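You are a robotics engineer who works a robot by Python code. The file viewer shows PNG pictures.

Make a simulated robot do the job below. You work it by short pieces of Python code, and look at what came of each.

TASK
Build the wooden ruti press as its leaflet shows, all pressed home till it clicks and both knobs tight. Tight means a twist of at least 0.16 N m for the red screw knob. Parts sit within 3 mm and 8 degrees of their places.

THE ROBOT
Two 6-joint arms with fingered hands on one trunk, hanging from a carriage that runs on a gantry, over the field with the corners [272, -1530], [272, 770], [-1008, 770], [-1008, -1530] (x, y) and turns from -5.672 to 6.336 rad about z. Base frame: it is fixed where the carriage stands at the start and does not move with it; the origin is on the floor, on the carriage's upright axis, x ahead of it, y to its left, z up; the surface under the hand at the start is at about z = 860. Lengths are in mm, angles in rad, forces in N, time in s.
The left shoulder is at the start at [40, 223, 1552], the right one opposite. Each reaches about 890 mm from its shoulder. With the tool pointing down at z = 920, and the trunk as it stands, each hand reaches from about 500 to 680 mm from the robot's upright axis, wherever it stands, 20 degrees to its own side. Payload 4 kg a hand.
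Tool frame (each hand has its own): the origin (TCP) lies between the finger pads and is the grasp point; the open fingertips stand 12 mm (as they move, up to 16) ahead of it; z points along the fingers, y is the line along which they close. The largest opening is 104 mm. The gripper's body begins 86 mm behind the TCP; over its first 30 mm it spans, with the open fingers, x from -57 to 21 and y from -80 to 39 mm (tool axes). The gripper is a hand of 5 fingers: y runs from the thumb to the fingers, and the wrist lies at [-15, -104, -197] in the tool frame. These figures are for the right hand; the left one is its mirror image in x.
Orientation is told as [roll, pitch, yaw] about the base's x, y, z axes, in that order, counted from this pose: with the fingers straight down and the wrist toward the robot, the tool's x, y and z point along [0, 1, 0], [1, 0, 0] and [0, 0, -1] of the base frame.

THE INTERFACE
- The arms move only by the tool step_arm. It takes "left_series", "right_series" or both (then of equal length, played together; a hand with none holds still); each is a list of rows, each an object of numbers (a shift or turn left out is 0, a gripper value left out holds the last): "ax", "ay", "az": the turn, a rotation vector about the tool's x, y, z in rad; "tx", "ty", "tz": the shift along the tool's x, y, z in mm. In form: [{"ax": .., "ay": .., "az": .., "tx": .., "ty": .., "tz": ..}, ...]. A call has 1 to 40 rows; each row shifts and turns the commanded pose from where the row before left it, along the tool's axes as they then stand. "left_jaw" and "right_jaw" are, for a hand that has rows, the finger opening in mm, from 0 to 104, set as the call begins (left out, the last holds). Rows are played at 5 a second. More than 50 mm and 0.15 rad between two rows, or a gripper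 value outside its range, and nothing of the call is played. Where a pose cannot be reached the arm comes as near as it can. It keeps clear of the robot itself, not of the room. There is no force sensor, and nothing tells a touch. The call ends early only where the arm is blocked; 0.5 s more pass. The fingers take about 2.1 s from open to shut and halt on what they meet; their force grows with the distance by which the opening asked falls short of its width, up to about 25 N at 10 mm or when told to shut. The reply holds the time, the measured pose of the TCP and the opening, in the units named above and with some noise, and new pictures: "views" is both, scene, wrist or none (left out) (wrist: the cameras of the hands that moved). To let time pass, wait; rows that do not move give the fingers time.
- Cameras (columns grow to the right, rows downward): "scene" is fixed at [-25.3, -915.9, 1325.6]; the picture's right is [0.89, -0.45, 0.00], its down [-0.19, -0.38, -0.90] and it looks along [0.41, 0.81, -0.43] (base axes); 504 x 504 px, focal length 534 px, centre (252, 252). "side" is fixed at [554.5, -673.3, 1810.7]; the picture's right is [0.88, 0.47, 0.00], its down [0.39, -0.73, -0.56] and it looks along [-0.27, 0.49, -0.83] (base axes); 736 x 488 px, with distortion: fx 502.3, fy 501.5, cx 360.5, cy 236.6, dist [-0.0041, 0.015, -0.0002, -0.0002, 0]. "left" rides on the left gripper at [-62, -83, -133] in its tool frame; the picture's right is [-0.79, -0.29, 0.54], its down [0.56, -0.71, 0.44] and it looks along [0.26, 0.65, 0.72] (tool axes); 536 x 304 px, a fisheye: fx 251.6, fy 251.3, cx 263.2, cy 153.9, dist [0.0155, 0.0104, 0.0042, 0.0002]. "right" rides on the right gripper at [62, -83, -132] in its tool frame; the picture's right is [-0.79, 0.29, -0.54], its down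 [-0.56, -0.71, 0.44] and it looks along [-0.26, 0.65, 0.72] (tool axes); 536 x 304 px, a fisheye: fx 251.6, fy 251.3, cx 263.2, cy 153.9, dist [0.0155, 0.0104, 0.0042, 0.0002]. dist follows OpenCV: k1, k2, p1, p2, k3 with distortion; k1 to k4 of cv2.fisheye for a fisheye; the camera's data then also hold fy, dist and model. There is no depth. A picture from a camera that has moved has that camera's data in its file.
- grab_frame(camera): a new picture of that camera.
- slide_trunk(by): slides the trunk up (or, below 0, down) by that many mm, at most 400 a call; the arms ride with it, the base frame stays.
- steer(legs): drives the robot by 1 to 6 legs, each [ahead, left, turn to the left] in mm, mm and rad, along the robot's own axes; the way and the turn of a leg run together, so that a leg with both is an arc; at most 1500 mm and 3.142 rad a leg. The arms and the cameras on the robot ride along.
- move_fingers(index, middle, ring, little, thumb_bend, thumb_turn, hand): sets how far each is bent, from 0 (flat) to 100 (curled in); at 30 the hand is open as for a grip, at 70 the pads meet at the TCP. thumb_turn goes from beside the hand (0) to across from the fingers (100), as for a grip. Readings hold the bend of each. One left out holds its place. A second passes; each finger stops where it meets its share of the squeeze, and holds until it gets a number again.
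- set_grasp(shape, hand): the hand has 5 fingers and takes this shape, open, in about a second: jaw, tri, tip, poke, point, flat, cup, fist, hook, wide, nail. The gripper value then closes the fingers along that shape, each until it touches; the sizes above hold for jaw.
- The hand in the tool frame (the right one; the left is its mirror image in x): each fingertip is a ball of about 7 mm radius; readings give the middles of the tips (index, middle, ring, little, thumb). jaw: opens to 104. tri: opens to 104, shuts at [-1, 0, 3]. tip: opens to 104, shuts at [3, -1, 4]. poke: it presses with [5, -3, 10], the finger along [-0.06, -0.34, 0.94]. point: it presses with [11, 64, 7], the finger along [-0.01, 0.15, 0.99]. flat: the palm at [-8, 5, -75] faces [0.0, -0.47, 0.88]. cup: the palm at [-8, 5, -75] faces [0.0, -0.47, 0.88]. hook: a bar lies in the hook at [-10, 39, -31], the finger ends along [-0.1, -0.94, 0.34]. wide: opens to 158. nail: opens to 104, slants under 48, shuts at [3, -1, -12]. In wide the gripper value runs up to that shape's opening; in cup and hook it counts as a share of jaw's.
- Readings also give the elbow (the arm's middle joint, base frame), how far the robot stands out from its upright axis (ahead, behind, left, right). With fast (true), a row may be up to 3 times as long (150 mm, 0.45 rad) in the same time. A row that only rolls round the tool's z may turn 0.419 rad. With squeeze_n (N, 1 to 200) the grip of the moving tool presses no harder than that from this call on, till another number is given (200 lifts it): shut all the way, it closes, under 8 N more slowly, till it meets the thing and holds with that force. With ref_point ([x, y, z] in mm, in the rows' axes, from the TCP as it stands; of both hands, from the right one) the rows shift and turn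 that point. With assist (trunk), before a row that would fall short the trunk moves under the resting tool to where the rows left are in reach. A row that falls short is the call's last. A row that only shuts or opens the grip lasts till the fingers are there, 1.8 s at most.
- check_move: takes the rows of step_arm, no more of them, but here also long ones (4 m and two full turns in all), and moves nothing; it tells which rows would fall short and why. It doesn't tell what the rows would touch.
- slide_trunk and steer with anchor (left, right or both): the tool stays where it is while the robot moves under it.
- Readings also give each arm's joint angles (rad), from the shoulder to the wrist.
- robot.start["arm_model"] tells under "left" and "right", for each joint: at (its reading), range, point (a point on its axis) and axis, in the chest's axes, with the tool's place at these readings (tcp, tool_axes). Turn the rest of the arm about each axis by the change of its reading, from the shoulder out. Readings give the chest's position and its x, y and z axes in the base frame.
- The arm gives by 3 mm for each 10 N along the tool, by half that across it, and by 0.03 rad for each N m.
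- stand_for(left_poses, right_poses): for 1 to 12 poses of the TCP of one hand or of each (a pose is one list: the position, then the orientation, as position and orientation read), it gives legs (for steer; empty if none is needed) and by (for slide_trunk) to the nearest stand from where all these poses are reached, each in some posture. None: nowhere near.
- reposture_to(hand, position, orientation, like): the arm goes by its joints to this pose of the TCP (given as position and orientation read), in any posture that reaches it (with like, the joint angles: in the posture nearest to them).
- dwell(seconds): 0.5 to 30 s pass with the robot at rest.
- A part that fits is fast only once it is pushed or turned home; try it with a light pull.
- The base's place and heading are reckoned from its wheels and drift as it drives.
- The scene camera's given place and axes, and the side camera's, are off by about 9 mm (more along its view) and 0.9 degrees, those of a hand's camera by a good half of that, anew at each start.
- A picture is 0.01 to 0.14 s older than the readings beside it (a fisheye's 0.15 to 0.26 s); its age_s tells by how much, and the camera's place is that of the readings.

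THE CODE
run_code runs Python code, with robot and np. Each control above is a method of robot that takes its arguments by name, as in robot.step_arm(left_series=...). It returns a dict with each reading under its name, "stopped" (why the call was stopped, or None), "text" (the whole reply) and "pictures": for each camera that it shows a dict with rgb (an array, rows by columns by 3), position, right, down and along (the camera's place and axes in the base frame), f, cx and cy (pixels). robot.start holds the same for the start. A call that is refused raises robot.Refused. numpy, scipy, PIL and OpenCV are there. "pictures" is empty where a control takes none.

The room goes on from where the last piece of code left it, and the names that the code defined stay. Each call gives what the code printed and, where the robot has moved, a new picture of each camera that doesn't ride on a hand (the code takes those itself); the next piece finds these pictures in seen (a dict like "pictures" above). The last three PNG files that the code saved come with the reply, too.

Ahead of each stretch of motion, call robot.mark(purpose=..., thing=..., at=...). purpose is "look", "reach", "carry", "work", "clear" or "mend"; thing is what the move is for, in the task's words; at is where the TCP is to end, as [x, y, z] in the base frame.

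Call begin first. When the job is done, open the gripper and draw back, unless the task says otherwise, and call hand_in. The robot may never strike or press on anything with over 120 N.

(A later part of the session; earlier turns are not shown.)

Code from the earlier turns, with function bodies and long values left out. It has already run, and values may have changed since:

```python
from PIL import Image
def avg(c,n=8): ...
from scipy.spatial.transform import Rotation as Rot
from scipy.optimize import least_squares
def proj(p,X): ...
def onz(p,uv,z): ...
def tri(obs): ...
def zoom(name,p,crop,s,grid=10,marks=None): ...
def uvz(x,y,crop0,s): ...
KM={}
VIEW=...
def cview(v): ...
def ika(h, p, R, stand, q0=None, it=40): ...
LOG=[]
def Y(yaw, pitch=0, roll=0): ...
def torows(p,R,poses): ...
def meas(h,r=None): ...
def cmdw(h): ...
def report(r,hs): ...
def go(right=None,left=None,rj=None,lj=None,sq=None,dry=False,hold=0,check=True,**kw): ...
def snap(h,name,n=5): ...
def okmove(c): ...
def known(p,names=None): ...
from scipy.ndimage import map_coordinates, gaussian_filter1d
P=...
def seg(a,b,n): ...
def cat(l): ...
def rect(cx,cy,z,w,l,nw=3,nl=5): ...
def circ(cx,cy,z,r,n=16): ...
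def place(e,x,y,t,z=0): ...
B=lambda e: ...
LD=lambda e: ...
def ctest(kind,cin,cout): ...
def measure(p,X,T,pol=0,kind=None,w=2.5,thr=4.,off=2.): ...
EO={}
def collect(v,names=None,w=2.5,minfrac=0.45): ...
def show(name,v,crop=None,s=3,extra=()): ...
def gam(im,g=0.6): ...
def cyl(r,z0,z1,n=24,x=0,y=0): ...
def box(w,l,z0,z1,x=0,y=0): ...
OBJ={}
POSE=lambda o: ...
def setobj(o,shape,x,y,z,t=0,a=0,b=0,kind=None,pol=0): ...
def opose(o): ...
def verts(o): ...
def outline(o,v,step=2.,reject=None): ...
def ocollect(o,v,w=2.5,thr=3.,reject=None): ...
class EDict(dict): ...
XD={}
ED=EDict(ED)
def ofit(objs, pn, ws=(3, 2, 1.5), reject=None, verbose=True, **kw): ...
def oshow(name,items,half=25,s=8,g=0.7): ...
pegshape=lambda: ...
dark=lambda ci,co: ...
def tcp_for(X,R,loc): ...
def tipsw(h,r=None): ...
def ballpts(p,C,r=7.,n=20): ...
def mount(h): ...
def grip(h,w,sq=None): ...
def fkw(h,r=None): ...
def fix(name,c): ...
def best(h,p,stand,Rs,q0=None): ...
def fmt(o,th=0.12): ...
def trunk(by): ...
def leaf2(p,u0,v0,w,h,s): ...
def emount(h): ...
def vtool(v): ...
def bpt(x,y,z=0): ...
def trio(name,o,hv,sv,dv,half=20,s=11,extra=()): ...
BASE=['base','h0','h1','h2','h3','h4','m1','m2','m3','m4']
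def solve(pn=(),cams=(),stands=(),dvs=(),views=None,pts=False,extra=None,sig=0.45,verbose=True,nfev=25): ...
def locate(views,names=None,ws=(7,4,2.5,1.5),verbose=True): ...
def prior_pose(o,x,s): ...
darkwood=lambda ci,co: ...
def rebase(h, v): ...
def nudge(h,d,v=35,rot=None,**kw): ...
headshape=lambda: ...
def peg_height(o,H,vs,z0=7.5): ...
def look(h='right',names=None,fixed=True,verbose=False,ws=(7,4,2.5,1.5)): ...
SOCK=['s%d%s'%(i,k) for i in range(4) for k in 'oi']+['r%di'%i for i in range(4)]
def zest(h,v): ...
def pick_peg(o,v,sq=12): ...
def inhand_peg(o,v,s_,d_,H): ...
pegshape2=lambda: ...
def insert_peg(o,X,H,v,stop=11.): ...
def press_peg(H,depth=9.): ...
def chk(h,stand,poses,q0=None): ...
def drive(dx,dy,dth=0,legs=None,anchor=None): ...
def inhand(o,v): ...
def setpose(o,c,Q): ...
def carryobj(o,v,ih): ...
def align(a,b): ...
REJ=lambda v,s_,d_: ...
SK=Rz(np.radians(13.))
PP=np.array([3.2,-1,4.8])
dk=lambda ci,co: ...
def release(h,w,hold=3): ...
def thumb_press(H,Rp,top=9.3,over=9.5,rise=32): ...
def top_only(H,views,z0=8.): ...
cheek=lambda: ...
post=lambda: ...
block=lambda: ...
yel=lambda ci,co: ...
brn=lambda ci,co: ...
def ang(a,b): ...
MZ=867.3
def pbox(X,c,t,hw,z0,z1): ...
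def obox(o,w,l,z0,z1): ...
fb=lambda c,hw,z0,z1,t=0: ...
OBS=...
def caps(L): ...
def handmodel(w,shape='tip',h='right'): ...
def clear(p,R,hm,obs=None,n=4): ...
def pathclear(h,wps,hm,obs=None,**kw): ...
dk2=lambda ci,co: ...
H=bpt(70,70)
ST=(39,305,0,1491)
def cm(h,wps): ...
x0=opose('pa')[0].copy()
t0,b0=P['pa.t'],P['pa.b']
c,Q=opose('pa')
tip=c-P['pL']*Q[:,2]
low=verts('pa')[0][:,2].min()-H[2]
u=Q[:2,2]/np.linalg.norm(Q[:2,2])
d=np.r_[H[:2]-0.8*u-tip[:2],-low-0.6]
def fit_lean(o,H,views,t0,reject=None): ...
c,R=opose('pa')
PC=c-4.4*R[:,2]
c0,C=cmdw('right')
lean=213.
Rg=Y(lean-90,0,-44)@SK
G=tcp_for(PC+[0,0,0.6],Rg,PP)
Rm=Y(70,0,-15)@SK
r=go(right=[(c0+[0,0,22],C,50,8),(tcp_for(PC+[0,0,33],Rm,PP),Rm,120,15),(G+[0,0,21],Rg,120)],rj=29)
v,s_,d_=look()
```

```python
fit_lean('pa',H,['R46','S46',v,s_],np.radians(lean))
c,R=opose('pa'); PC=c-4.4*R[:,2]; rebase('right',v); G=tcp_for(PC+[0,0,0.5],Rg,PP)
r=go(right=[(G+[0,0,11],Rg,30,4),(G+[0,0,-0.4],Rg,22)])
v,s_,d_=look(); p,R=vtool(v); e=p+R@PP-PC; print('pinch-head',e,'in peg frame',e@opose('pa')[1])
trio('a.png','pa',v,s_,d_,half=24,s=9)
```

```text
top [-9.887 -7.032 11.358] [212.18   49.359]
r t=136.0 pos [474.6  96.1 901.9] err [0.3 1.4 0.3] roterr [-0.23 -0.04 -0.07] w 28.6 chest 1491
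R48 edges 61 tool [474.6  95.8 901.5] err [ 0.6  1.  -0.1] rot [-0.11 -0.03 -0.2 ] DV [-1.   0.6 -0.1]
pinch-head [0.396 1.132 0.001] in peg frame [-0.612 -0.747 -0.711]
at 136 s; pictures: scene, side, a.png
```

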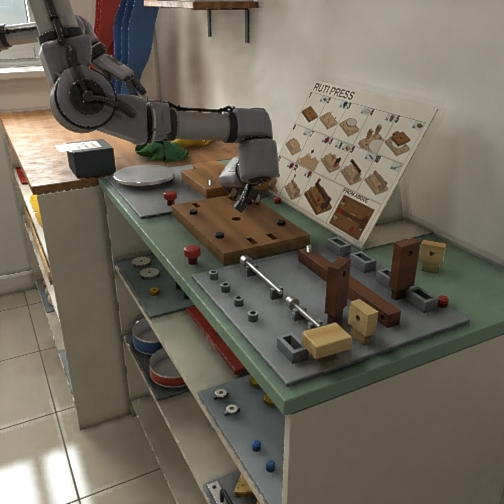

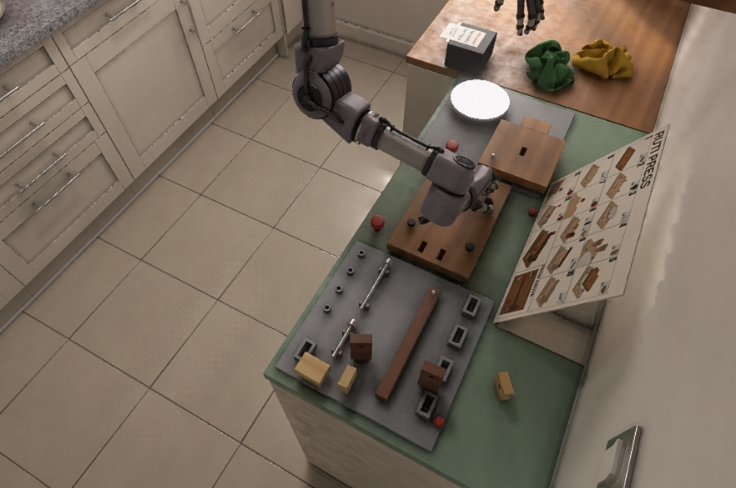

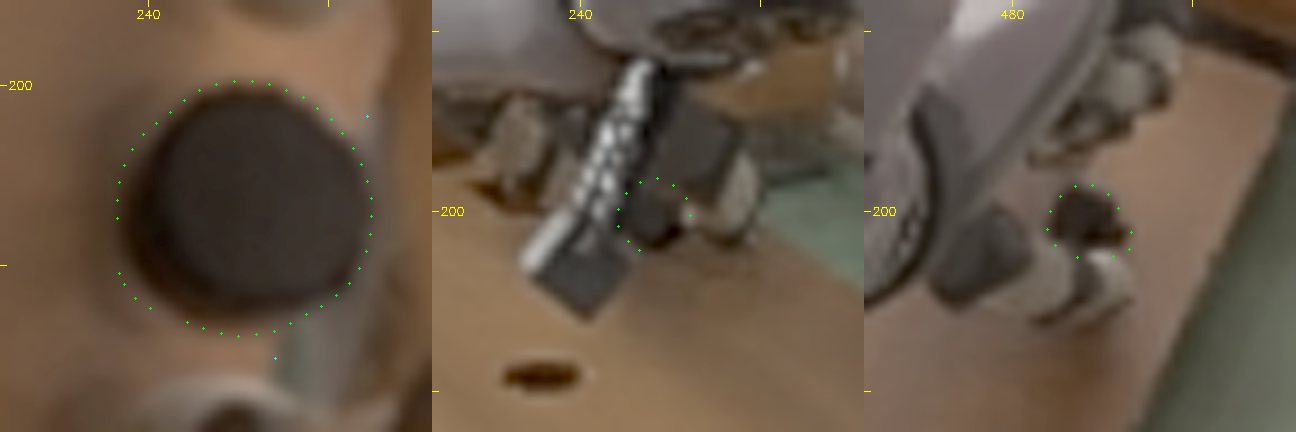

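```python
r=go(right=[(cmdw('right')[0]+[-0.2,-0.6,0.8],Rg,8)],rj=0,sq=5,hold=5); print(r['right_fingertips'])
v,s_,d_=look(); trio('a.png','pa',v,s_,d_,half=24,s=9)
```

```text
r t=137.7 pos [473.9  94.9 902.9] err [0.  0.6 0.5] roterr [-0.12  0.01 -0.1 ] w 13.0 chest 1491
[[6.6, 11.8, 3.6], [-9.8, -2.8, -53.9], [-26.0, -7.0, -62.3], [-42.3, -10.7, -67.6], [-1.2, -15.1, 2.7]]
R49 edges 64 tool [474.3  94.9 901.3] err [ 0.6  0.7 -1.1] rot [-0.1 -0.  -0.2] DV [-0.5 -0.  -0.4]
at 138 s; pictures: scene, side, a.png
```

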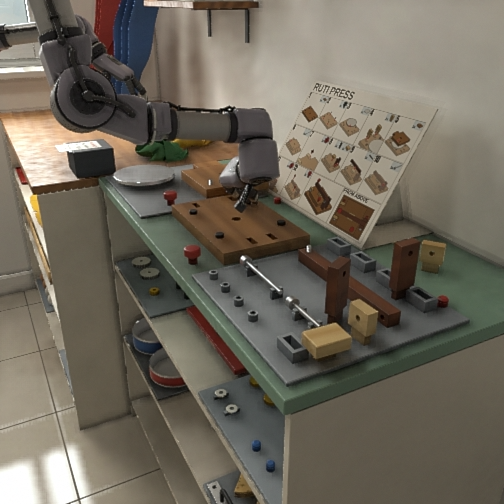

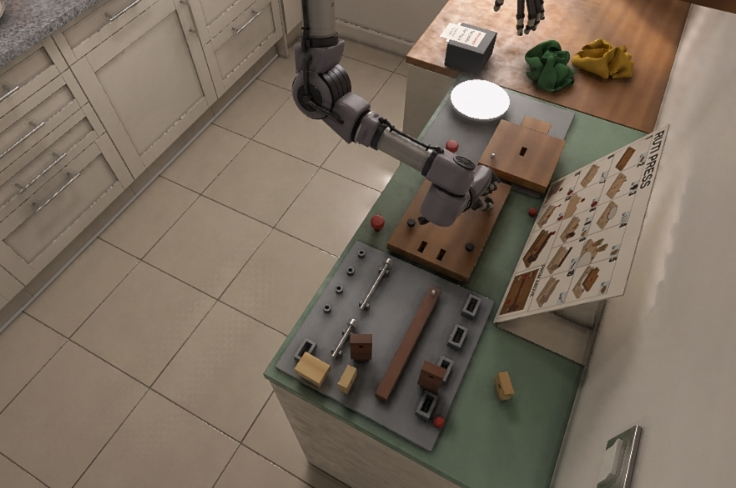

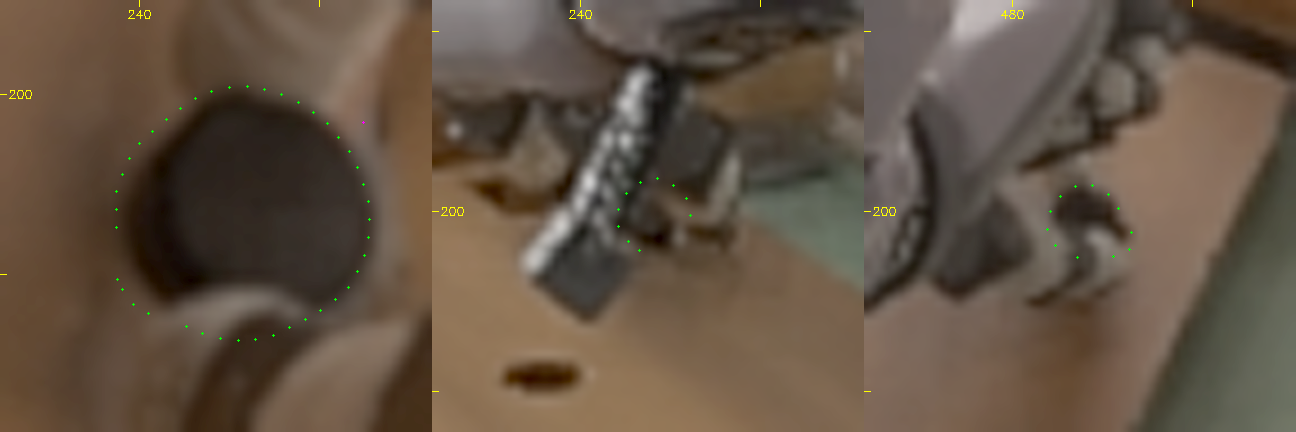

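```python
P['pa.b']=np.radians(47.); P['pa.z']+=0.4
c,Q=opose('pa'); ih=inhand('pa',v); rebase('right',v); C=cmdw('right')[1]; tipl=ih[0]-P['pL']*ih[1][:,2]; tip0=c-P['pL']*Q[:,2]; print(tip0-H)
rv=Rot.from_matrix(align(Q[:,2],np.array([0,0,1.]))).as_rotvec(); wps=[]
for f in (0.25,0.5,0.75,1.):
    Rf=Rot.from_rotvec(f*rv).as_matrix()@C; tp=tip0+(H+[0,0,-0.2]-tip0)*min(1,1.3*f)+[0,0,0.7*np.sin(np.pi*f)]
    wps.append((tcp_for(tp,Rf,tipl),Rf,30,20))
r=go(right=wps,wmax=0.5); print(r['right_fingertips'])
v,s_,d_=look(); carryobj('pa',v,ih); c,Q=opose('pa'); print('pred tip',c-P['pL']*Q[:,2]-H); trio('a.png','pa',v,s_,d_,half=24,s=9,extra=[ED['h4'][0]()[0]])
```

```text
[ 2.307  0.642 -1.677]
r t=140.0 pos [484.1 100.9 907.8] err [-0.9 -1.4  1.4] roterr [-0.04  0.09 -0.09] w 13.5 chest 1491
[[6.6, 11.8, 3.6], [-9.4, -2.1, -56.9], [-27.5, -5.2, -64.1], [-41.0, -8.1, -68.5], [0.2, -14.9, 2.6]]
R50 edges 76 tool [485.2 102.9 907. ] err [0.3 0.4 0.6] rot [-0.02 -0.09  0.07] DV [ 0.4  0.3 -1.1]
pred tip [0.322 0.59  0.365]
at 140 s; pictures: scene, side, a.png
```

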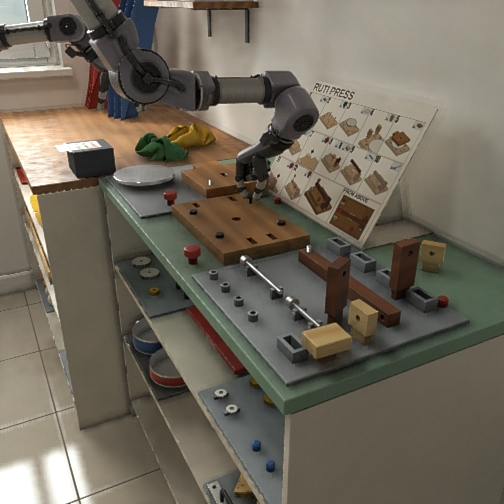

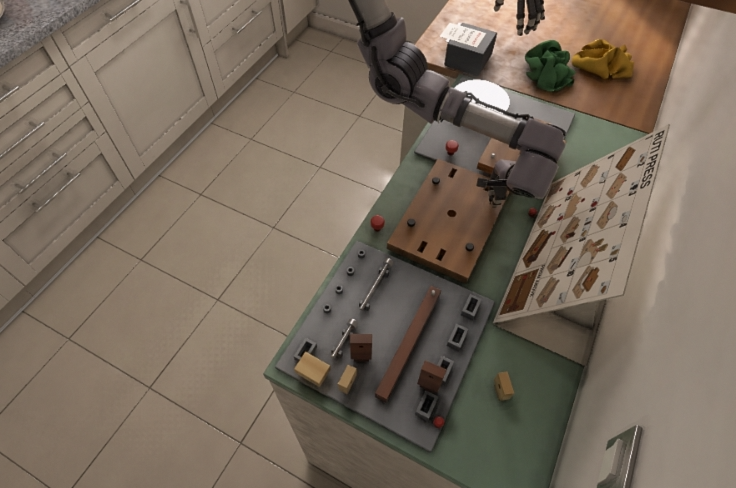

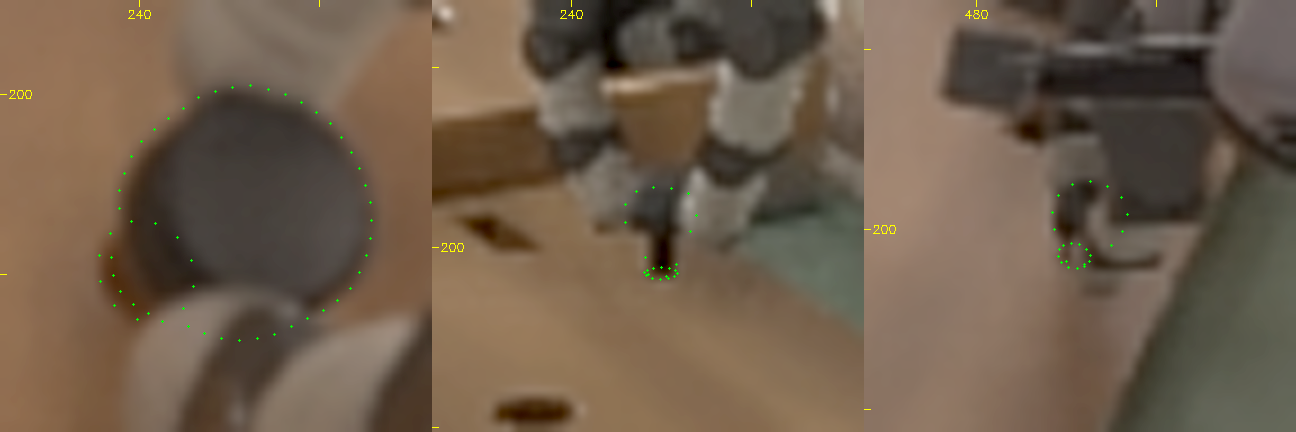

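```python
def rim_fit(o,v,others=(),reject=None,x0=None,sx=1.,rr=8.4):
    def rim():
        c,Q=opose(o); X,T=circ(0,0,-0.4,rr,40); return X@Q.T+c,T@Q.T
    XD['rim']=(rim,-1,None); keep={w:EO.get(w,[]) for w in [v,*others]}
    for w in (3,2,1.5):
        for u in [v,*others]: EO[u]=[]; ocollect(o,u,w,reject=(reject or {}).get(u))
        p=cview(v); X,T=rim(); ok,e,n=measure(p,X,T,-1,None,w,1.5); c=opose(o)[0]; d=p['position']-c; d[2]=0; d/=np.linalg.norm(d)
        ok&=((X-c)@d>0.55*rr)&np.array([not reject[v](q) for q in e]); EO[v].append(('rim',np.where(ok)[0],e[ok],n[ok]))
        solve([o+'.'+k for k in 'xyzab'],views=[v,*others],extra=prior_pose(o,x0,sx),verbose=w<2)
    print(ok.sum()); 
    for w in keep: EO[w]=keep[w]
    return rim()[0]
c,Q=opose('pa'); setpose('pa',c,align(np.array([0,0,1.]),Q[:,2])); x0=c.copy(); P['pR']=8.8
OBJ['pa']=(lambda:[pegshape2()[0]],1,dk)
X=rim_fit('pa',v,reject={v:lambda q:q[1]>221 or q[1]<203},x0=x0,sx=0.8); OBJ['pa']=(pegshape2,1,dk)
c,Q=opose('pa'); print('axis',Q[:,2],'top',c-H,'tip',c-P['pL']*Q[:,2]-H); trio('a.png','pa',v,s_,d_,half=20,s=11,extra=[X])
```

```text
n 36 med px 0.19 pa.x=482.8(0.21) pa.y=100.8(0.41) pa.z=908.3(0.63) pa.a=-0.0273(0.027) pa.b=0.0335(0.037)
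8
axis [0.033 0.027 0.999] top [ 0.609  0.546 21.061] tip [-0.05   0.008  1.379]
at 140 s; pictures: a.png
```

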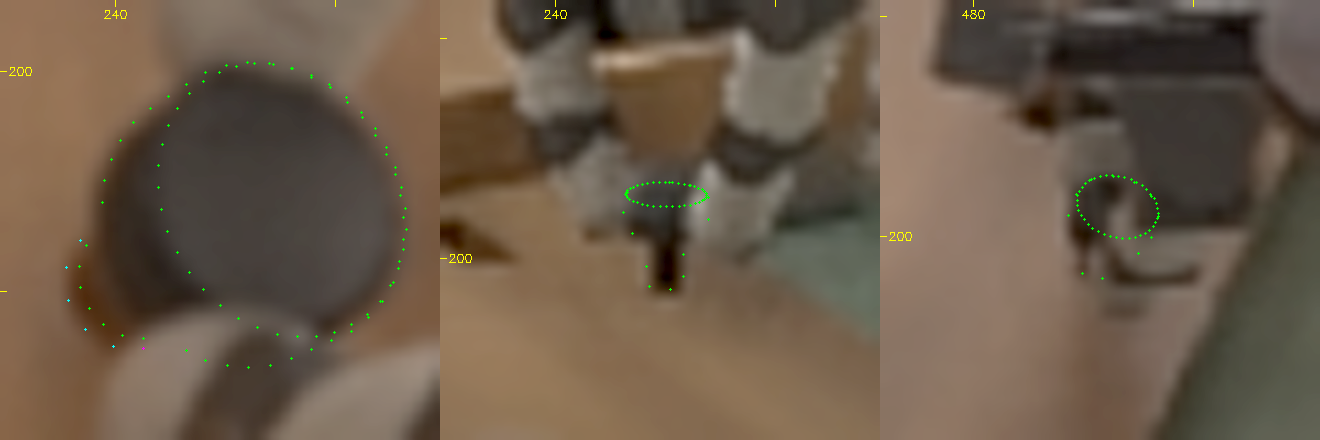

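```python
ih=inhand('pa',v); c0,C=cmdw('right')
r=go(right=[(c0+[-0.25,-0.8,-1],C,8,0.5),(c0+[-0.25,-0.8,-3.5],C,10)]); print(r['right_fingertips'])
v,s_,d_=look(); carryobj('pa',v,ih); c,Q=opose('pa'); print('pred tip',c-P['pL']*Q[:,2]-H); trio('a.png','pa',v,s_,d_,half=20,s=11,extra=[ED['h4'][0]()[0]])
```

```text
r t=140.9 pos [484.6 102.  904.1] err [-0.1  0.3  1.2] roterr [0.01 0.11 0.03] w 13.5 chest 1491
[[6.6, 11.8, 3.6], [-9.4, -2.1, -56.9], [-27.5, -5.2, -64.1], [-41.0, -8.1, -68.5], [0.2, -14.9, 2.6]]
R51 edges 67 tool [484.2 101.5 904.2] err [-0.3 -0.1  1.2] rot [-0.18  0.13  0.01] DV [-0.3 -0.6  0.3]
pred tip [-1.187 -1.447 -1.421]
at 141 s; pictures: scene, side, a.png
```

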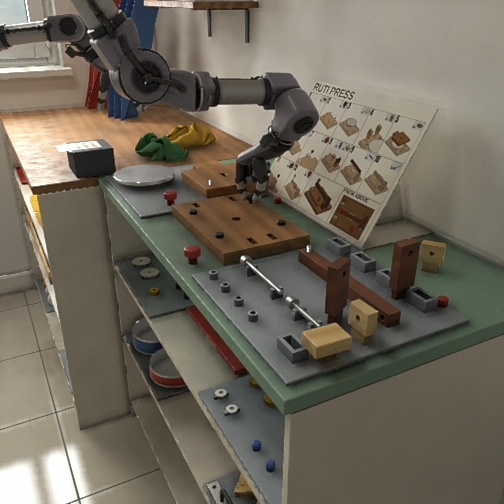

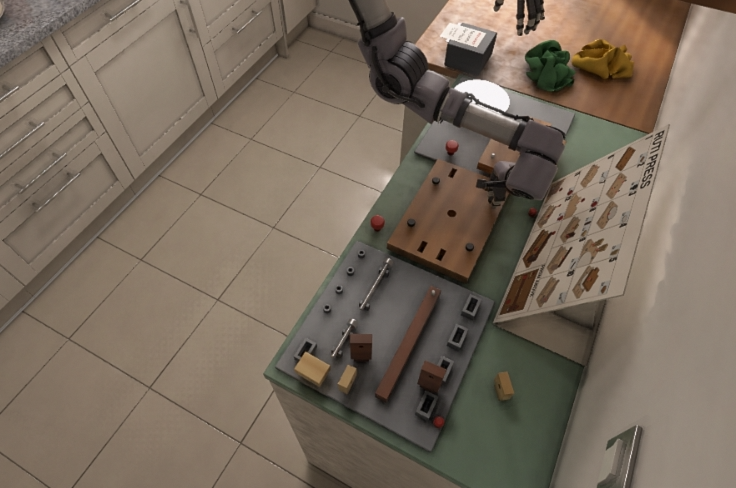

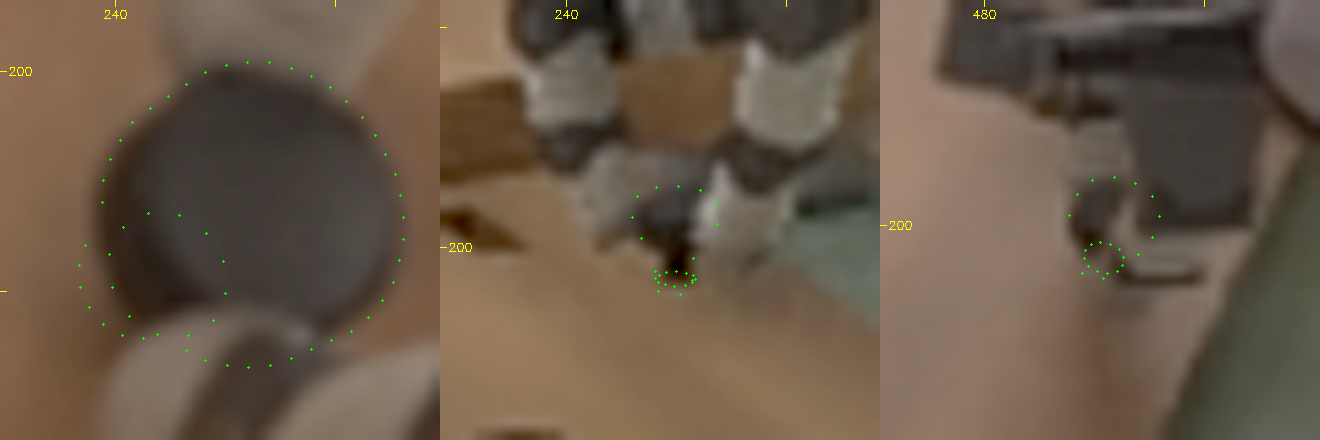

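```python
robot.mark(purpose='work',thing='black peg',at=[485,102,900])
c0,C=cmdw('right')
r=go(right=[(c0+[0.6,0.9,-1.2],C,8,0.5),(c0+[0.6,0.9,-4.2],C,10)]); print(r['right_fingertips'])
v,s_,d_=look(); carryobj('pa',v,ih); c,Q=opose('pa'); print('pred tip',c-P['pL']*Q[:,2]-H); trio('a.png','pa',v,s_,d_,half=20,s=11)
```

```text
r t=141.9 pos [484.7 100.  900.2] err [-0.3 -2.6  1.5] roterr [ 0.01  0.11 -0.09] w 13.5 chest 1491
[[6.6, 11.8, 3.6], [-9.4, -2.1, -56.9], [-27.5, -5.2, -64.1], [-41.0, -8.1, -68.5], [0.2, -14.9, 2.6]]
R52 edges 69 tool [484.7 101.2 900. ] err [-0.4 -1.6  1.2] rot [-0.11  0.04  0.  ] DV [0.4 0.7 0.3]
pred tip [-0.609 -1.707 -5.634]
at 142 s; pictures: scene, side, a.png
```

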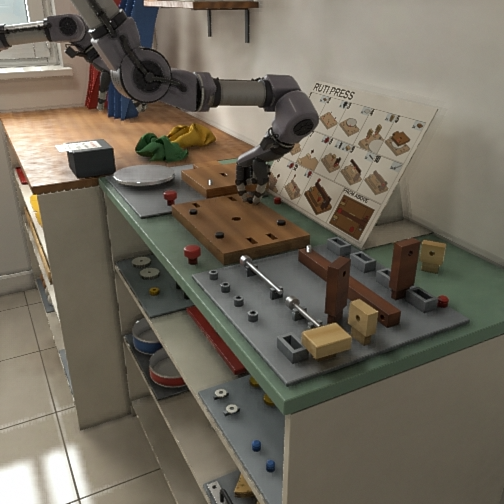

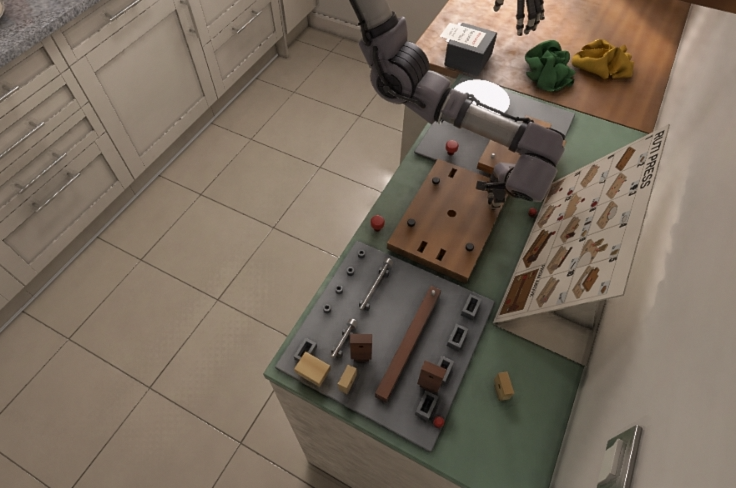

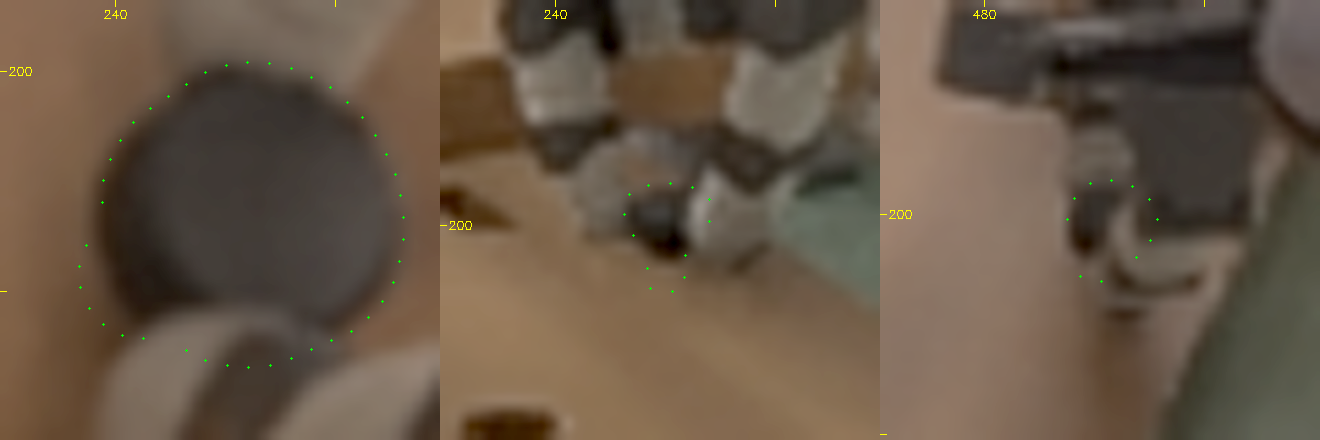

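```python
r=release('right',32); print(r['right_fingertips'])
v,s_,d_=look(); P['pR']=9.; peg_height('pa',H,[v,s_],10); P['ph']=8.; trio('a.png','pa',v,s_,d_,half=22,s=9); print(top_only(H,[s_],9))
print(cm('right',[(H+[-6,25,30],Y(100)),(H+[-6,25,10],Y(100))]))
```

```text
r t=143.9 pos [484.6 101.7 900.1] err [-0.5 -1.1  0.6] roterr [-0.04  0.09 -0.09] w 31.1 chest 1491
[[8.3, 22.9, 5.1], [-9.8, -4.2, -46.8], [-25.7, -7.0, -56.2], [-42.3, -9.6, -62.4], [-0.3, -24.6, 3.2]]
R53 edges 64 tool [485.  101.3 900.3] err [-0.  -1.5  0.8] rot [-0.14  0.06  0.02] DV [-0.2 -0.2 -0.3]
pa top above board 9.27 ph 8.70 [ 0.21  -0.203]
[7.93]
every row is in reach
at 144 s; pictures: scene, side, a.png
```

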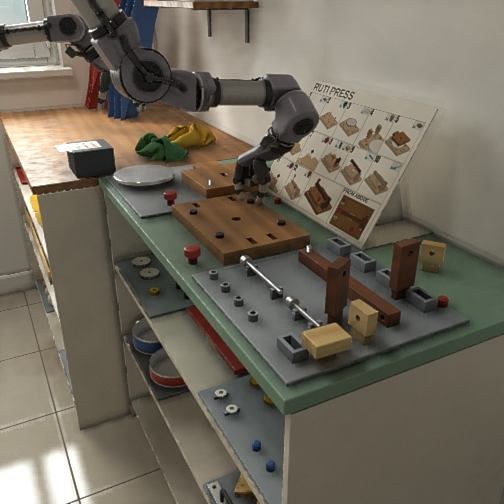

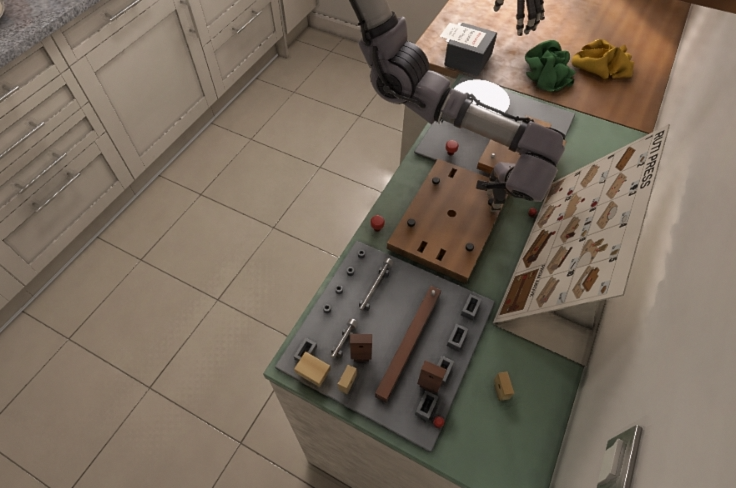

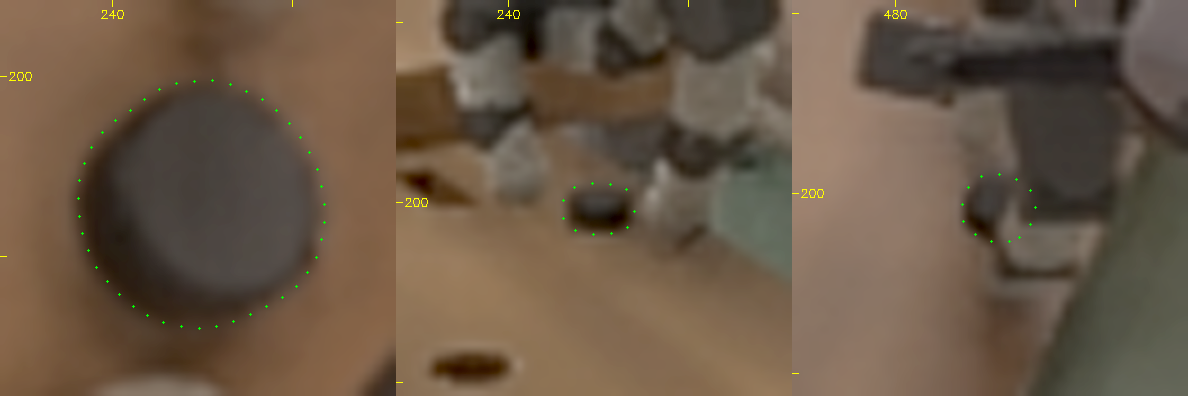

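```python
rebase('right',v); thumb_press(H,Y(100),rise=45)
v,s_,d_=look(); peg_height('pa',H,[v,s_,d_],8); P['ph']=8.; print(top_only(H,['S53',s_],8)); trio('a.png','pa',v,s_,d_,half=18,s=10)
BASE.remove('h4'); STATIC=BASE+SOCK+['lid','lidm']
# the plate, from the stills
P.update(qR=80.,qh=8.,qr=10.,qL=15.)
plate=lambda:[cyl(P['qR'],-P['qh'],0,72)]
setobj('q',plate,333,428,887,kind=lambda ci,co:np.abs(ci[:,0]-ci[:,2])<0.25*ci[:,0])
ofit({'q':['scene','side','L1','R6']},['q.x','q.y','q.z','qR','qh'],ws=(4,3,2),reject={'L1':lambda q:q[0]<322,'R6':lambda q:q[1]<4})
Image.fromarray(np.vstack([gam(show(None,'scene',(105,155,185,200),12,extra=[outline('q','scene')()[0]])),gam(show(None,'R6',(110,0,230,40),8,extra=[outline('q','R6')()[0]]))])).save('b.png')
```

```text
r t=146.2 pos [481.2 123.9 905.8] err [ 3.7 -1.5  7.6] roterr [-1.05 -0.3  -0.28] w 31.1 chest 1492
thumb [2.1, -20.4, 2.9] thumb end above board [ 3.7 -1.5  6.1]
r t=147.7 pos [478.4 123.9 954.4] err [ 0.9 -1.5  0.4] roterr [-0.14 -0.2   0.06] w 29.5 chest 1491
R54 edges 94 tool [478.5 125.  954.3] err [ 1.1 -0.6  0.3] rot [-0.2  -0.08  0.11] DV [-0.3  0.7  0.5]
pa top above board 8.50 ph 8.76 [-0.012 -0.274]
[7.93, 7.53]
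n 196 med px 0.24 q.x=332.2(0.22) q.y=426.6(0.31) q.z=890.0(0.37) qR=78.8(0.25) qh=10.5(0.39)
{'q@scene': 70, 'q@side': 61, 'q@L1': 21, 'q@R6': 39}
at 148 s; pictures: scene, side, a.png, b.png
```

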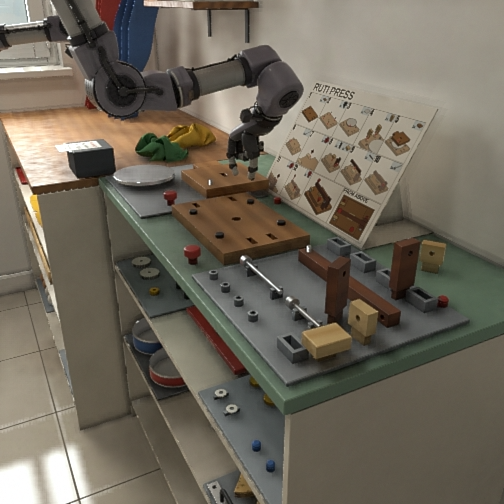

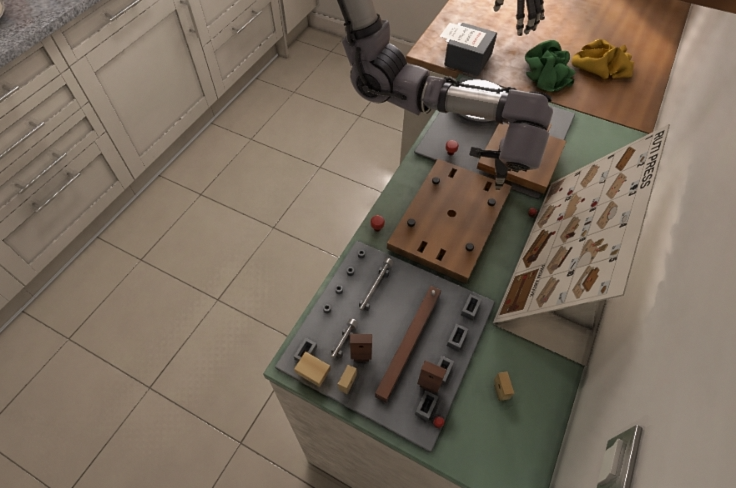

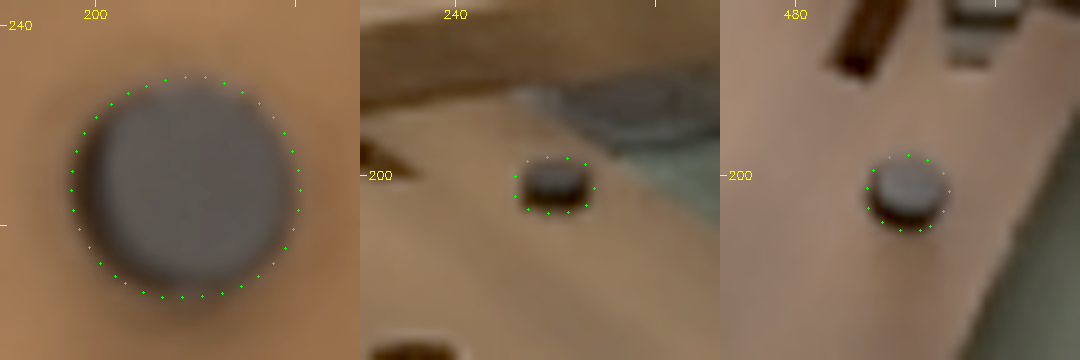

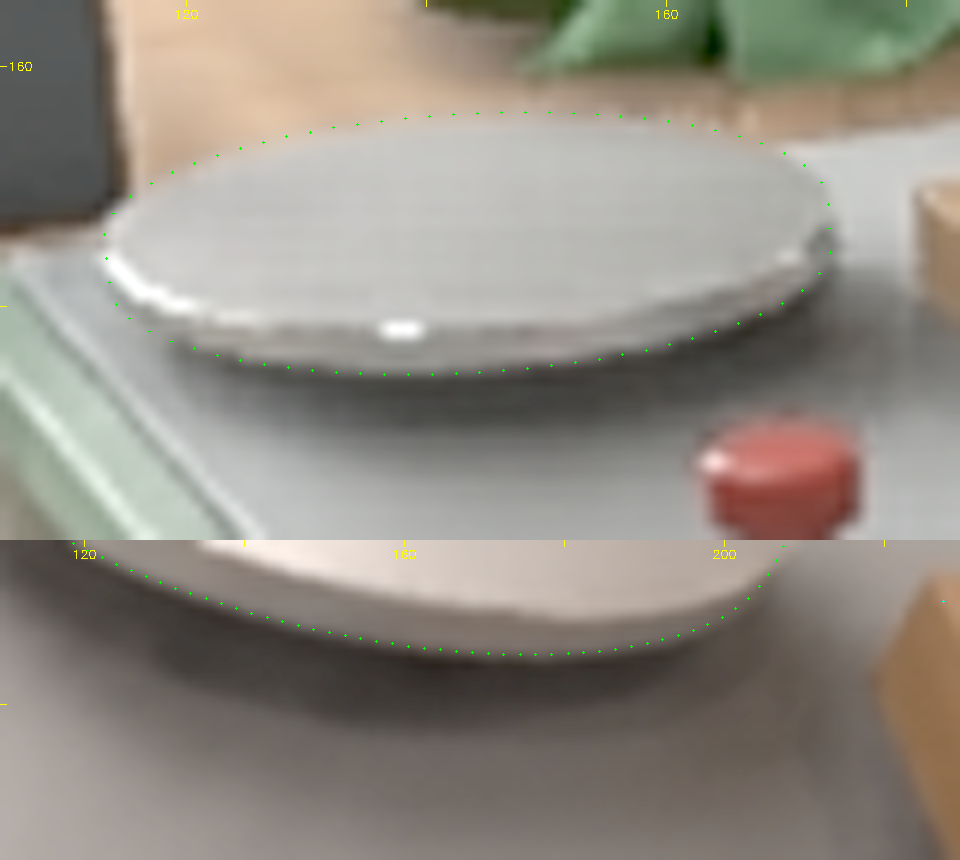

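```python
def vprof(v,H,half=1.6):
    p=cview(v); zs=np.arange(-12,22,0.25); d=(H-p['position'])[:2]; d/=np.linalg.norm(d); t=np.array([-d[1],d[0],0]); img=p['rgb'].astype(np.float32)
    X=H+zs[:,None,None]*np.array([0,0,1.])+np.linspace(-4,4,9)[None,:,None]*t; uv=proj(p,X)
    ch=img[...,0]-img[...,2]
    pr=map_coordinates(ch,[uv[...,1],uv[...,0]],order=3).mean(1); lo=pr[(zs>2)&(zs<6)].mean()
    a=(pr-lo)/(pr[zs<-8].mean()-lo); b=(pr-lo)/(pr[zs>16].mean()-lo)
    i=np.where((zs<4)&(a>0.5))[0].max(); j=np.where((zs>4)&(b>0.5))[0].min()
    return round(np.interp(0.5,[a[i+1],a[i]],[zs[i+1],zs[i]]),2),round(np.interp(0.5,[b[j-1],b[j]],[zs[j-1],zs[j]]),2)
VIEW['Sx']=dict(p=avg('scene',12),cam='scene',stand=None); VIEW['Dx']=dict(p=avg('side',12),cam='side',stand=None)
for n,Hh,vs in (('a',bpt(70,70),['S53','S54','Sx','Dx']),('b',bpt(-70,70),['S10','S12','Sx','Dx']),('c',bpt(70,-70),['S17','Sx','Dx']),('d',bpt(-70,-70),['S39','S40','Sx','Dx'])):
    print(n,[(w,vprof(w,Hh)) for w in vs])
```

```text
a [('S53', (np.float64(-1.17), np.float64(9.7))), ('S54', (np.float64(-1.93), np.float64(8.69))), ('Sx', (np.float64(-1.93), np.float64(8.75))), ('Dx', (np.float64(-6.82), np.float64(14.68)))]
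b [('S10', (np.float64(-2.0), np.float64(10.02))), ('S12', (np.float64(-2.48), np.float64(9.35))), ('Sx', (np.float64(-2.47), np.float64(9.63))), ('Dx', (np.float64(-6.5), np.float64(14.2)))]
c [('S17', (np.float64(-2.84), np.float64(9.05))), ('Sx', (np.float64(-2.72), np.float64(8.91))), ('Dx', (np.float64(-7.3), np.float64(15.49)))]
d [('S39', (np.float64(-2.71), np.float64(12.25))), ('S40', (np.float64(-3.22), np.float64(10.88))), ('Sx', (np.float64(-3.12), np.float64(10.82))), ('Dx', (np.float64(-7.44), np.float64(15.4)))]
at 148 s; pictures: none, as the robot has not moved
```

```python
for cz in (1492,1552,1600):
  for x in (380,440,500):
    s='cz %d x %d: '%(cz,x)
    for yaw,roll in ((0,20),(0,30),(10,25),(20,25),(10,32)):
        q,e=ika('right',(x,-84,890),Y(yaw,0,roll),(0,0,0,cz),KM['right']['at'],100)
        s+='(%d,%d) e%.0f q1 %.2f el %.2f q5 %.2f | '%(yaw,roll,e,q[1],q[3],q[5])
    print(s)
ok=[(l['right_joint angles']) for l in LOG]; print(sorted(ok,key=lambda q:q[1])[:6])
```

```text
cz 1492 x 380: (0,20) e0 q1 -0.35 el 1.70 q5 -0.80 | (0,30) e0 q1 -0.24 el 1.70 q5 -0.82 | (10,25) e0 q1 -0.23 el 1.69 q5 -0.94 | (20,25) e0 q1 -0.18 el 1.67 q5 -1.05 | (10,32) e0 q1 -0.15 el 1.67 q5 -0.95 | 
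cz 1492 x 440: (0,20) e0 q1 -0.31 el 1.54 q5 -0.80 | (0,30) e0 q1 -0.21 el 1.55 q5 -0.82 | (10,25) e0 q1 -0.20 el 1.53 q5 -0.93 | (20,25) e0 q1 -0.16 el 1.49 q5 -1.04 | (10,32) e0 q1 -0.14 el 1.51 q5 -0.94 | 
cz 1492 x 500: (0,20) e0 q1 -0.27 el 1.35 q5 -0.77 | (0,30) e0 q1 -0.18 el 1.36 q5 -0.79 | (10,25) e0 q1 -0.18 el 1.33 q5 -0.89 | (20,25) e0 q1 -0.13 el 1.27 q5 -0.99 | (10,32) e0 q1 -0.12 el 1.30 q5 -0.91 | 
cz 1552 x 380: (0,20) e0 q1 -0.28 el 1.45 q5 -0.61 | (0,30) e0 q1 -0.19 el 1.46 q5 -0.65 | (10,25) e0 q1 -0.18 el 1.45 q5 -0.76 | (20,25) e0 q1 -0.14 el 1.42 q5 -0.89 | (10,32) e0 q1 -0.12 el 1.42 q5 -0.80 | 
cz 1552 x 440: (0,20) e0 q1 -0.25 el 1.29 q5 -0.60 | (0,30) e0 q1 -0.17 el 1.29 q5 -0.64 | (10,25) e0 q1 -0.16 el 1.28 q5 -0.75 | (20,25) e0 q1 -0.13 el 1.23 q5 -0.87 | (10,32) e0 q1 -0.10 el 1.24 q5 -0.78 | 
cz 1552 x 500: (0,20) e0 q1 -0.22 el 1.07 q5 -0.56 | (0,30) e0 q1 -0.15 el 1.06 q5 -0.60 | (10,25) e0 q1 -0.14 el 1.03 q5 -0.70 | (20,25) e0 q1 -0.11 el 0.95 q5 -0.81 | (10,32) e0 q1 -0.09 el 0.98 q5 -0.73 | 
cz 1600 x 380: (0,20) e0 q1 -0.24 el 1.22 q5 -0.46 | (0,30) e0 q1 -0.15 el 1.22 q5 -0.52 | (10,25) e0 q1 -0.15 el 1.22 q5 -0.63 | (20,25) e0 q1 -0.11 el 1.17 q5 -0.75 | (10,32) e0 q1 -0.09 el 1.17 q5 -0.68 | 
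cz 1600 x 440: (0,20) e0 q1 -0.22 el 1.03 q5 -0.43 | (0,30) e0 q1 -0.14 el 1.02 q5 -0.50 | (10,25) e0 q1 -0.13 el 1.00 q5 -0.60 | (20,25) e0 q1 -0.10 el 0.93 q5 -0.72 | (10,32) e0 q1 -0.08 el 0.94 q5 -0.65 | 
cz 1600 x 500: (0,20) e0 q1 -0.19 el 0.74 q5 -0.36 | (0,30) e0 q1 -0.11 el 0.71 q5 -0.44 | (10,25) e0 q1 -0.11 el 0.65 q5 -0.51 | (20,25) e1 q1 -0.07 el 0.33 q5 -0.57 | (10,32) e1 q1 -0.04 el 0.35 q5 -0.55 | 
[[-0.187, -0.157, 0.0, 1.66, -0.117, -0.716, -0.033], [-0.187, -0.157, 0.0, 1.656, -0.117, -0.714, -0.033], [-0.188, -0.154, 0.0, 1.674, -0.113, -0.73, -0.037], [-0.897, -0.11, 0.0, 2.272, 0.48, -0.88, -0.929], [-0.36, -0.11, 0.0, 1.655, -0.922, -1.073, 1.073], [-0.81, -0.103, 0.0, 2.183, 0.499, -0.986, -1.066]]
at 148 s; pictures: none, as the robot has not moved
```

```python
robot.mark(purpose='reach',thing='steel plate',at=[332,350,890])
r=trunk(80); r=drive(-145,122)
r=robot.set_grasp(shape='tip',hand='left'); report(r,['left']); print(r['left_fingertips'])
MIR=np.diag([1,-1,1.]); MX=np.diag([-1,1,1.])
def mirror(R): return MIR@R@MX
def balls(h,w):
    y=w/2+7; s=1 if h=='right' else -1
    return np.array([[s*(5.8+0.045*w),y,5.],[0,-y-1,4.3]])
def rim_pose(h,c,z,gap,w=60,yaw=0,roll=30,Rr=80.):
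    R=Y(yaw,2.6,roll); R=R if h=='right' else mirror(R); b=balls(h,w)@R.T; rad=np.array([7.2,7.8])+Rr+gap; s=-1 if h=='right' else 1
    f=lambda t:np.linalg.norm(t+b[:,:2]-c[:2],axis=1)-rad
    t=least_squares(f,c[:2]+[0,s*80]).x
    return np.r_[t,z-b[:,2].mean()],R
qc=np.array([332.2,426.6,885.])
for yaw,roll in ((0,30),(4,30),(8,32)):
    (pr,Rr),(pl,Rl)=[rim_pose(h,qc,885,0,yaw=yaw,roll=roll) for h in('right','left')]
    b=pr+balls('right',60)@Rr.T-qc; print(yaw,roll,pr-qc,np.degrees(np.arctan2(b[:,1],b[:,0])),b[:,2])
    print(cm('right',[(pr+[0,-20,70],Rr),(pr+[0,8,0],Rr),(pr+[0,8,60],Rr)])); print(cm('left',[(pl+[0,20,70],Rl),(pl+[0,-8,0],Rl),(pl+[0,-8,60],Rl)]))
```

```text
r t=149.2 pos [ 478.3  125.4 1033.9] err [ 0.9 -0.1 -0.1] roterr [-0.14 -0.2   0.06] w 29.4 chest 1572
l t=149.2 pos [ 327.8  584.5 1116.3] err [ 0.9 -0.   1.6] roterr [-0.08 -0.16 -0.03] w 103.6 chest 1572
r t=151.1 pos [ 331.9  248.5 1034.4] err [ 0.3 -0.  -0. ] roterr [-0.07 -0.1   0.03] w 29.4 chest 1572
l t=151.1 pos [ 181.4  709.1 1114.7] err [ 0.3 -0.   0.5] roterr [-0.04 -0.08 -0.02] w 103.6 chest 1572
carriage [-112.0, 420.4, 0.008]
l t=152.0 pos [ 180.9  709.5 1114.7] err [-0.2  0.4  0.5] roterr [-0.04 -0.08 -0.02] w 99.1 chest 1572
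[[-10.7, 56.4, 2.1], [9.9, -2.9, -46.4], [25.2, -7.0, -50.0], [42.1, -10.6, -56.1], [-0.6, -58.7, 1.9]]
0 30 [  7.958 -84.603   1.877] [ -58.996 -110.099] [ 0.119 -0.119]
right hand would fall short: row 3 (row 3: the arm would meet the robot's body; short by 12.0 mm and 0.0 rad; another posture of the arm reaches the last pose; with assist the robot looks for a place from which the rows are in reach)
left hand would fall short: row 3 (row 3: the arm would meet the robot's body; short by 19.0 mm and 0.0 rad; another posture of the arm reaches the last pose; with assist the robot looks for a place from which the rows are in reach)
4 30 [ 13.84  -83.842   1.877] [ -54.996 -106.099] [ 0.119 -0.119]
every row is in reach
every row is in reach
8 32 [ 19.52  -82.768   1.667] [ -51.097 -102.199] [ 0.252 -0.252]
every row is in reach
every row is in reach
at 152 s; pictures: scene, side
```

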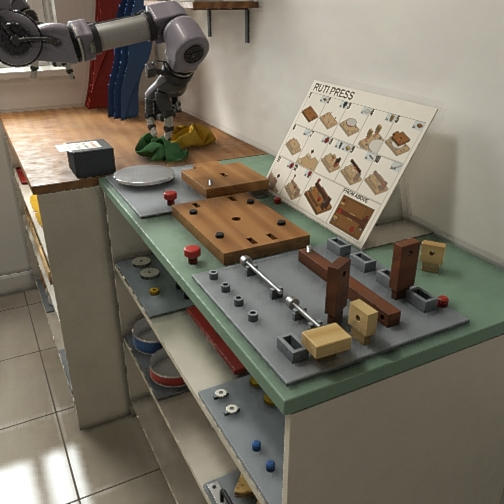

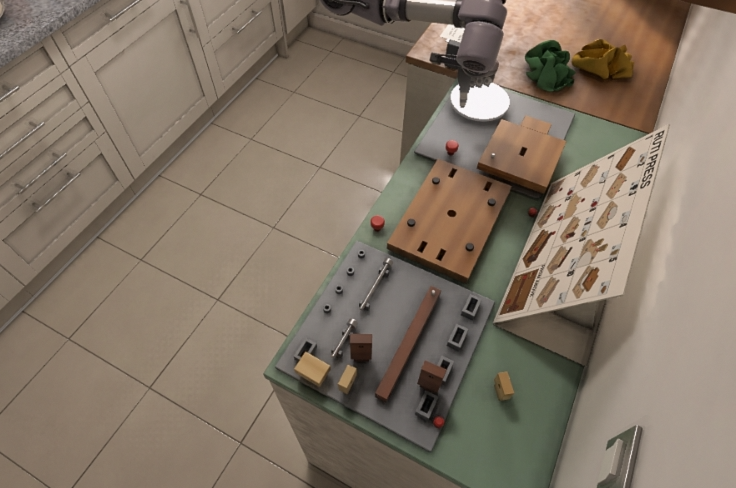

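```python
Image.fromarray(np.hstack([gam(zoom(None,cview('scene1'),(55,115,225,195),4)),gam(zoom(None,cview('side'),(430,15,600,95),4))])).save('a.png')
```

```text
at 152 s; pictures: a.png
```

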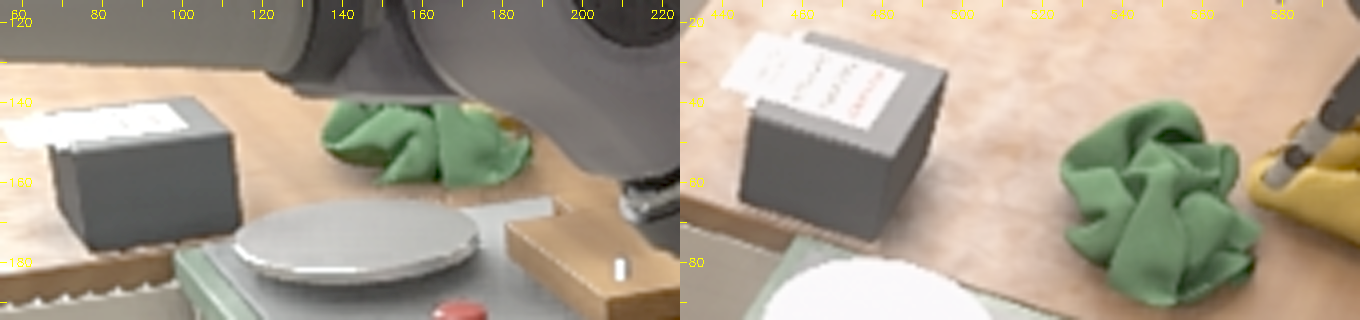

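```python
S,D=cview('scene1'),cview('side')
f=lambda a,b:tri([(S,uvz(*a,(55,115),4)),(D,uvz(b[0]-680,b[1],(430,15),4))])
print('front right top',f((233,134),(892,158))); print('front left top',f((76,150),(750,112))); print('back right top',f((195,97),(947,72))); print('front right bottom',f((243,232),(873,240)))
print('rag front',f((410,184),(1150,303)),onz(D,uvz(1070-680,215,(430,15),4),875))
```

```text
front right top (array([285.469, 550.845, 932.39 ]), [array([-0.3, -0.2]), array([0.1, 0.4])])
front left top (array([179.018, 549.393, 934.816]), [array([-0.5, -0.4]), array([0.2, 0.5])])
back right top (array([285.884, 662.155, 933.666]), [array([-0.3, -0.2]), array([0.1, 0.3])])
front right bottom (array([285.038, 552.431, 861.658]), [array([-0.3, -0.3]), array([0.2, 0.4])])
rag front (array([460.528, 645.661, 834.194]), [array([6.9, 4.6]), array([-3.6, -7.8])]) [404.185 629.603 875.   ]
at 152 s; pictures: none, as the robot has not moved
```

```python
OBS.update(box=fb((232,606),(54,57),860,935),rag=fb((465,690),(65,65),860,925),lid=fb((497,277.5),(85.3,85.3),880,903),tongue=fb((497,384),(35.5,21.5),880,903),stud2=fb((437,221),(4,4),900,916),
 knobB=fb((333,219),(16,16),860,903),knobA=fb((274,-71),(16,16),860,895),mat2=fb((415,335),(165,160),850,MZ),base=fb((412.3,30.2),(95.2,142.2),860,887.2))
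for w in (52,60):
  for yl,yr in ((1,1),(6,1),(10,0)):
    (pr,Rr),(pl,Rl)=rim_pose('right',qc,885,5,w,yr),rim_pose('left',qc,885,5,w,yl)
    an=lambda p,R,h:np.degrees(np.arctan2(*(p+balls(h,w)@R.T-qc)[:,1::-1].T)).round()
    print(w,yl,yr,an(pr,Rr,'right'),an(pl,Rl,'left'),clear(pl,Rl,handmodel(w,h='left'),n=2),clear(pr,Rr,handmodel(w),n=2),cm('right',[(pr+[0,-20,70],Rr),(pr+[0,13,0],Rr),(pr+[0,18,12],Rr)])[:30])
```

```text
52 1 1 [ -62. -105.] [ 62. 105.] {'box': 4.0, 'mat2': 14.7} {'mat2': 9.3, 'lid': 12.8} every row is in reach
52 6 1 [ -62. -105.] [ 57. 100.] {'box': 12.4, 'mat2': 12.7} {'mat2': 9.3, 'lid': 12.8} every row is in reach
52 10 0 [ -63. -106.] [53. 96.] {'mat2': 11.5, 'box': 20.1} {'mat2': 9.3, 'lid': 14.2} every row is in reach
60 1 1 [ -59. -108.] [ 59. 108.] {'box': 2.7, 'mat2': 13.6} {'mat2': 9.4, 'lid': 11.9} every row is in reach
60 6 1 [ -59. -108.] [ 54. 103.] {'box': 10.3, 'mat2': 11.8} {'mat2': 9.4, 'lid': 11.9} every row is in reach
60 10 0 [ -60. -109.] [50. 99.] {'mat2': 11.0, 'box': 17.7} {'mat2': 9.4, 'lid': 13.3} every row is in reach
at 152 s; pictures: scene, side
```

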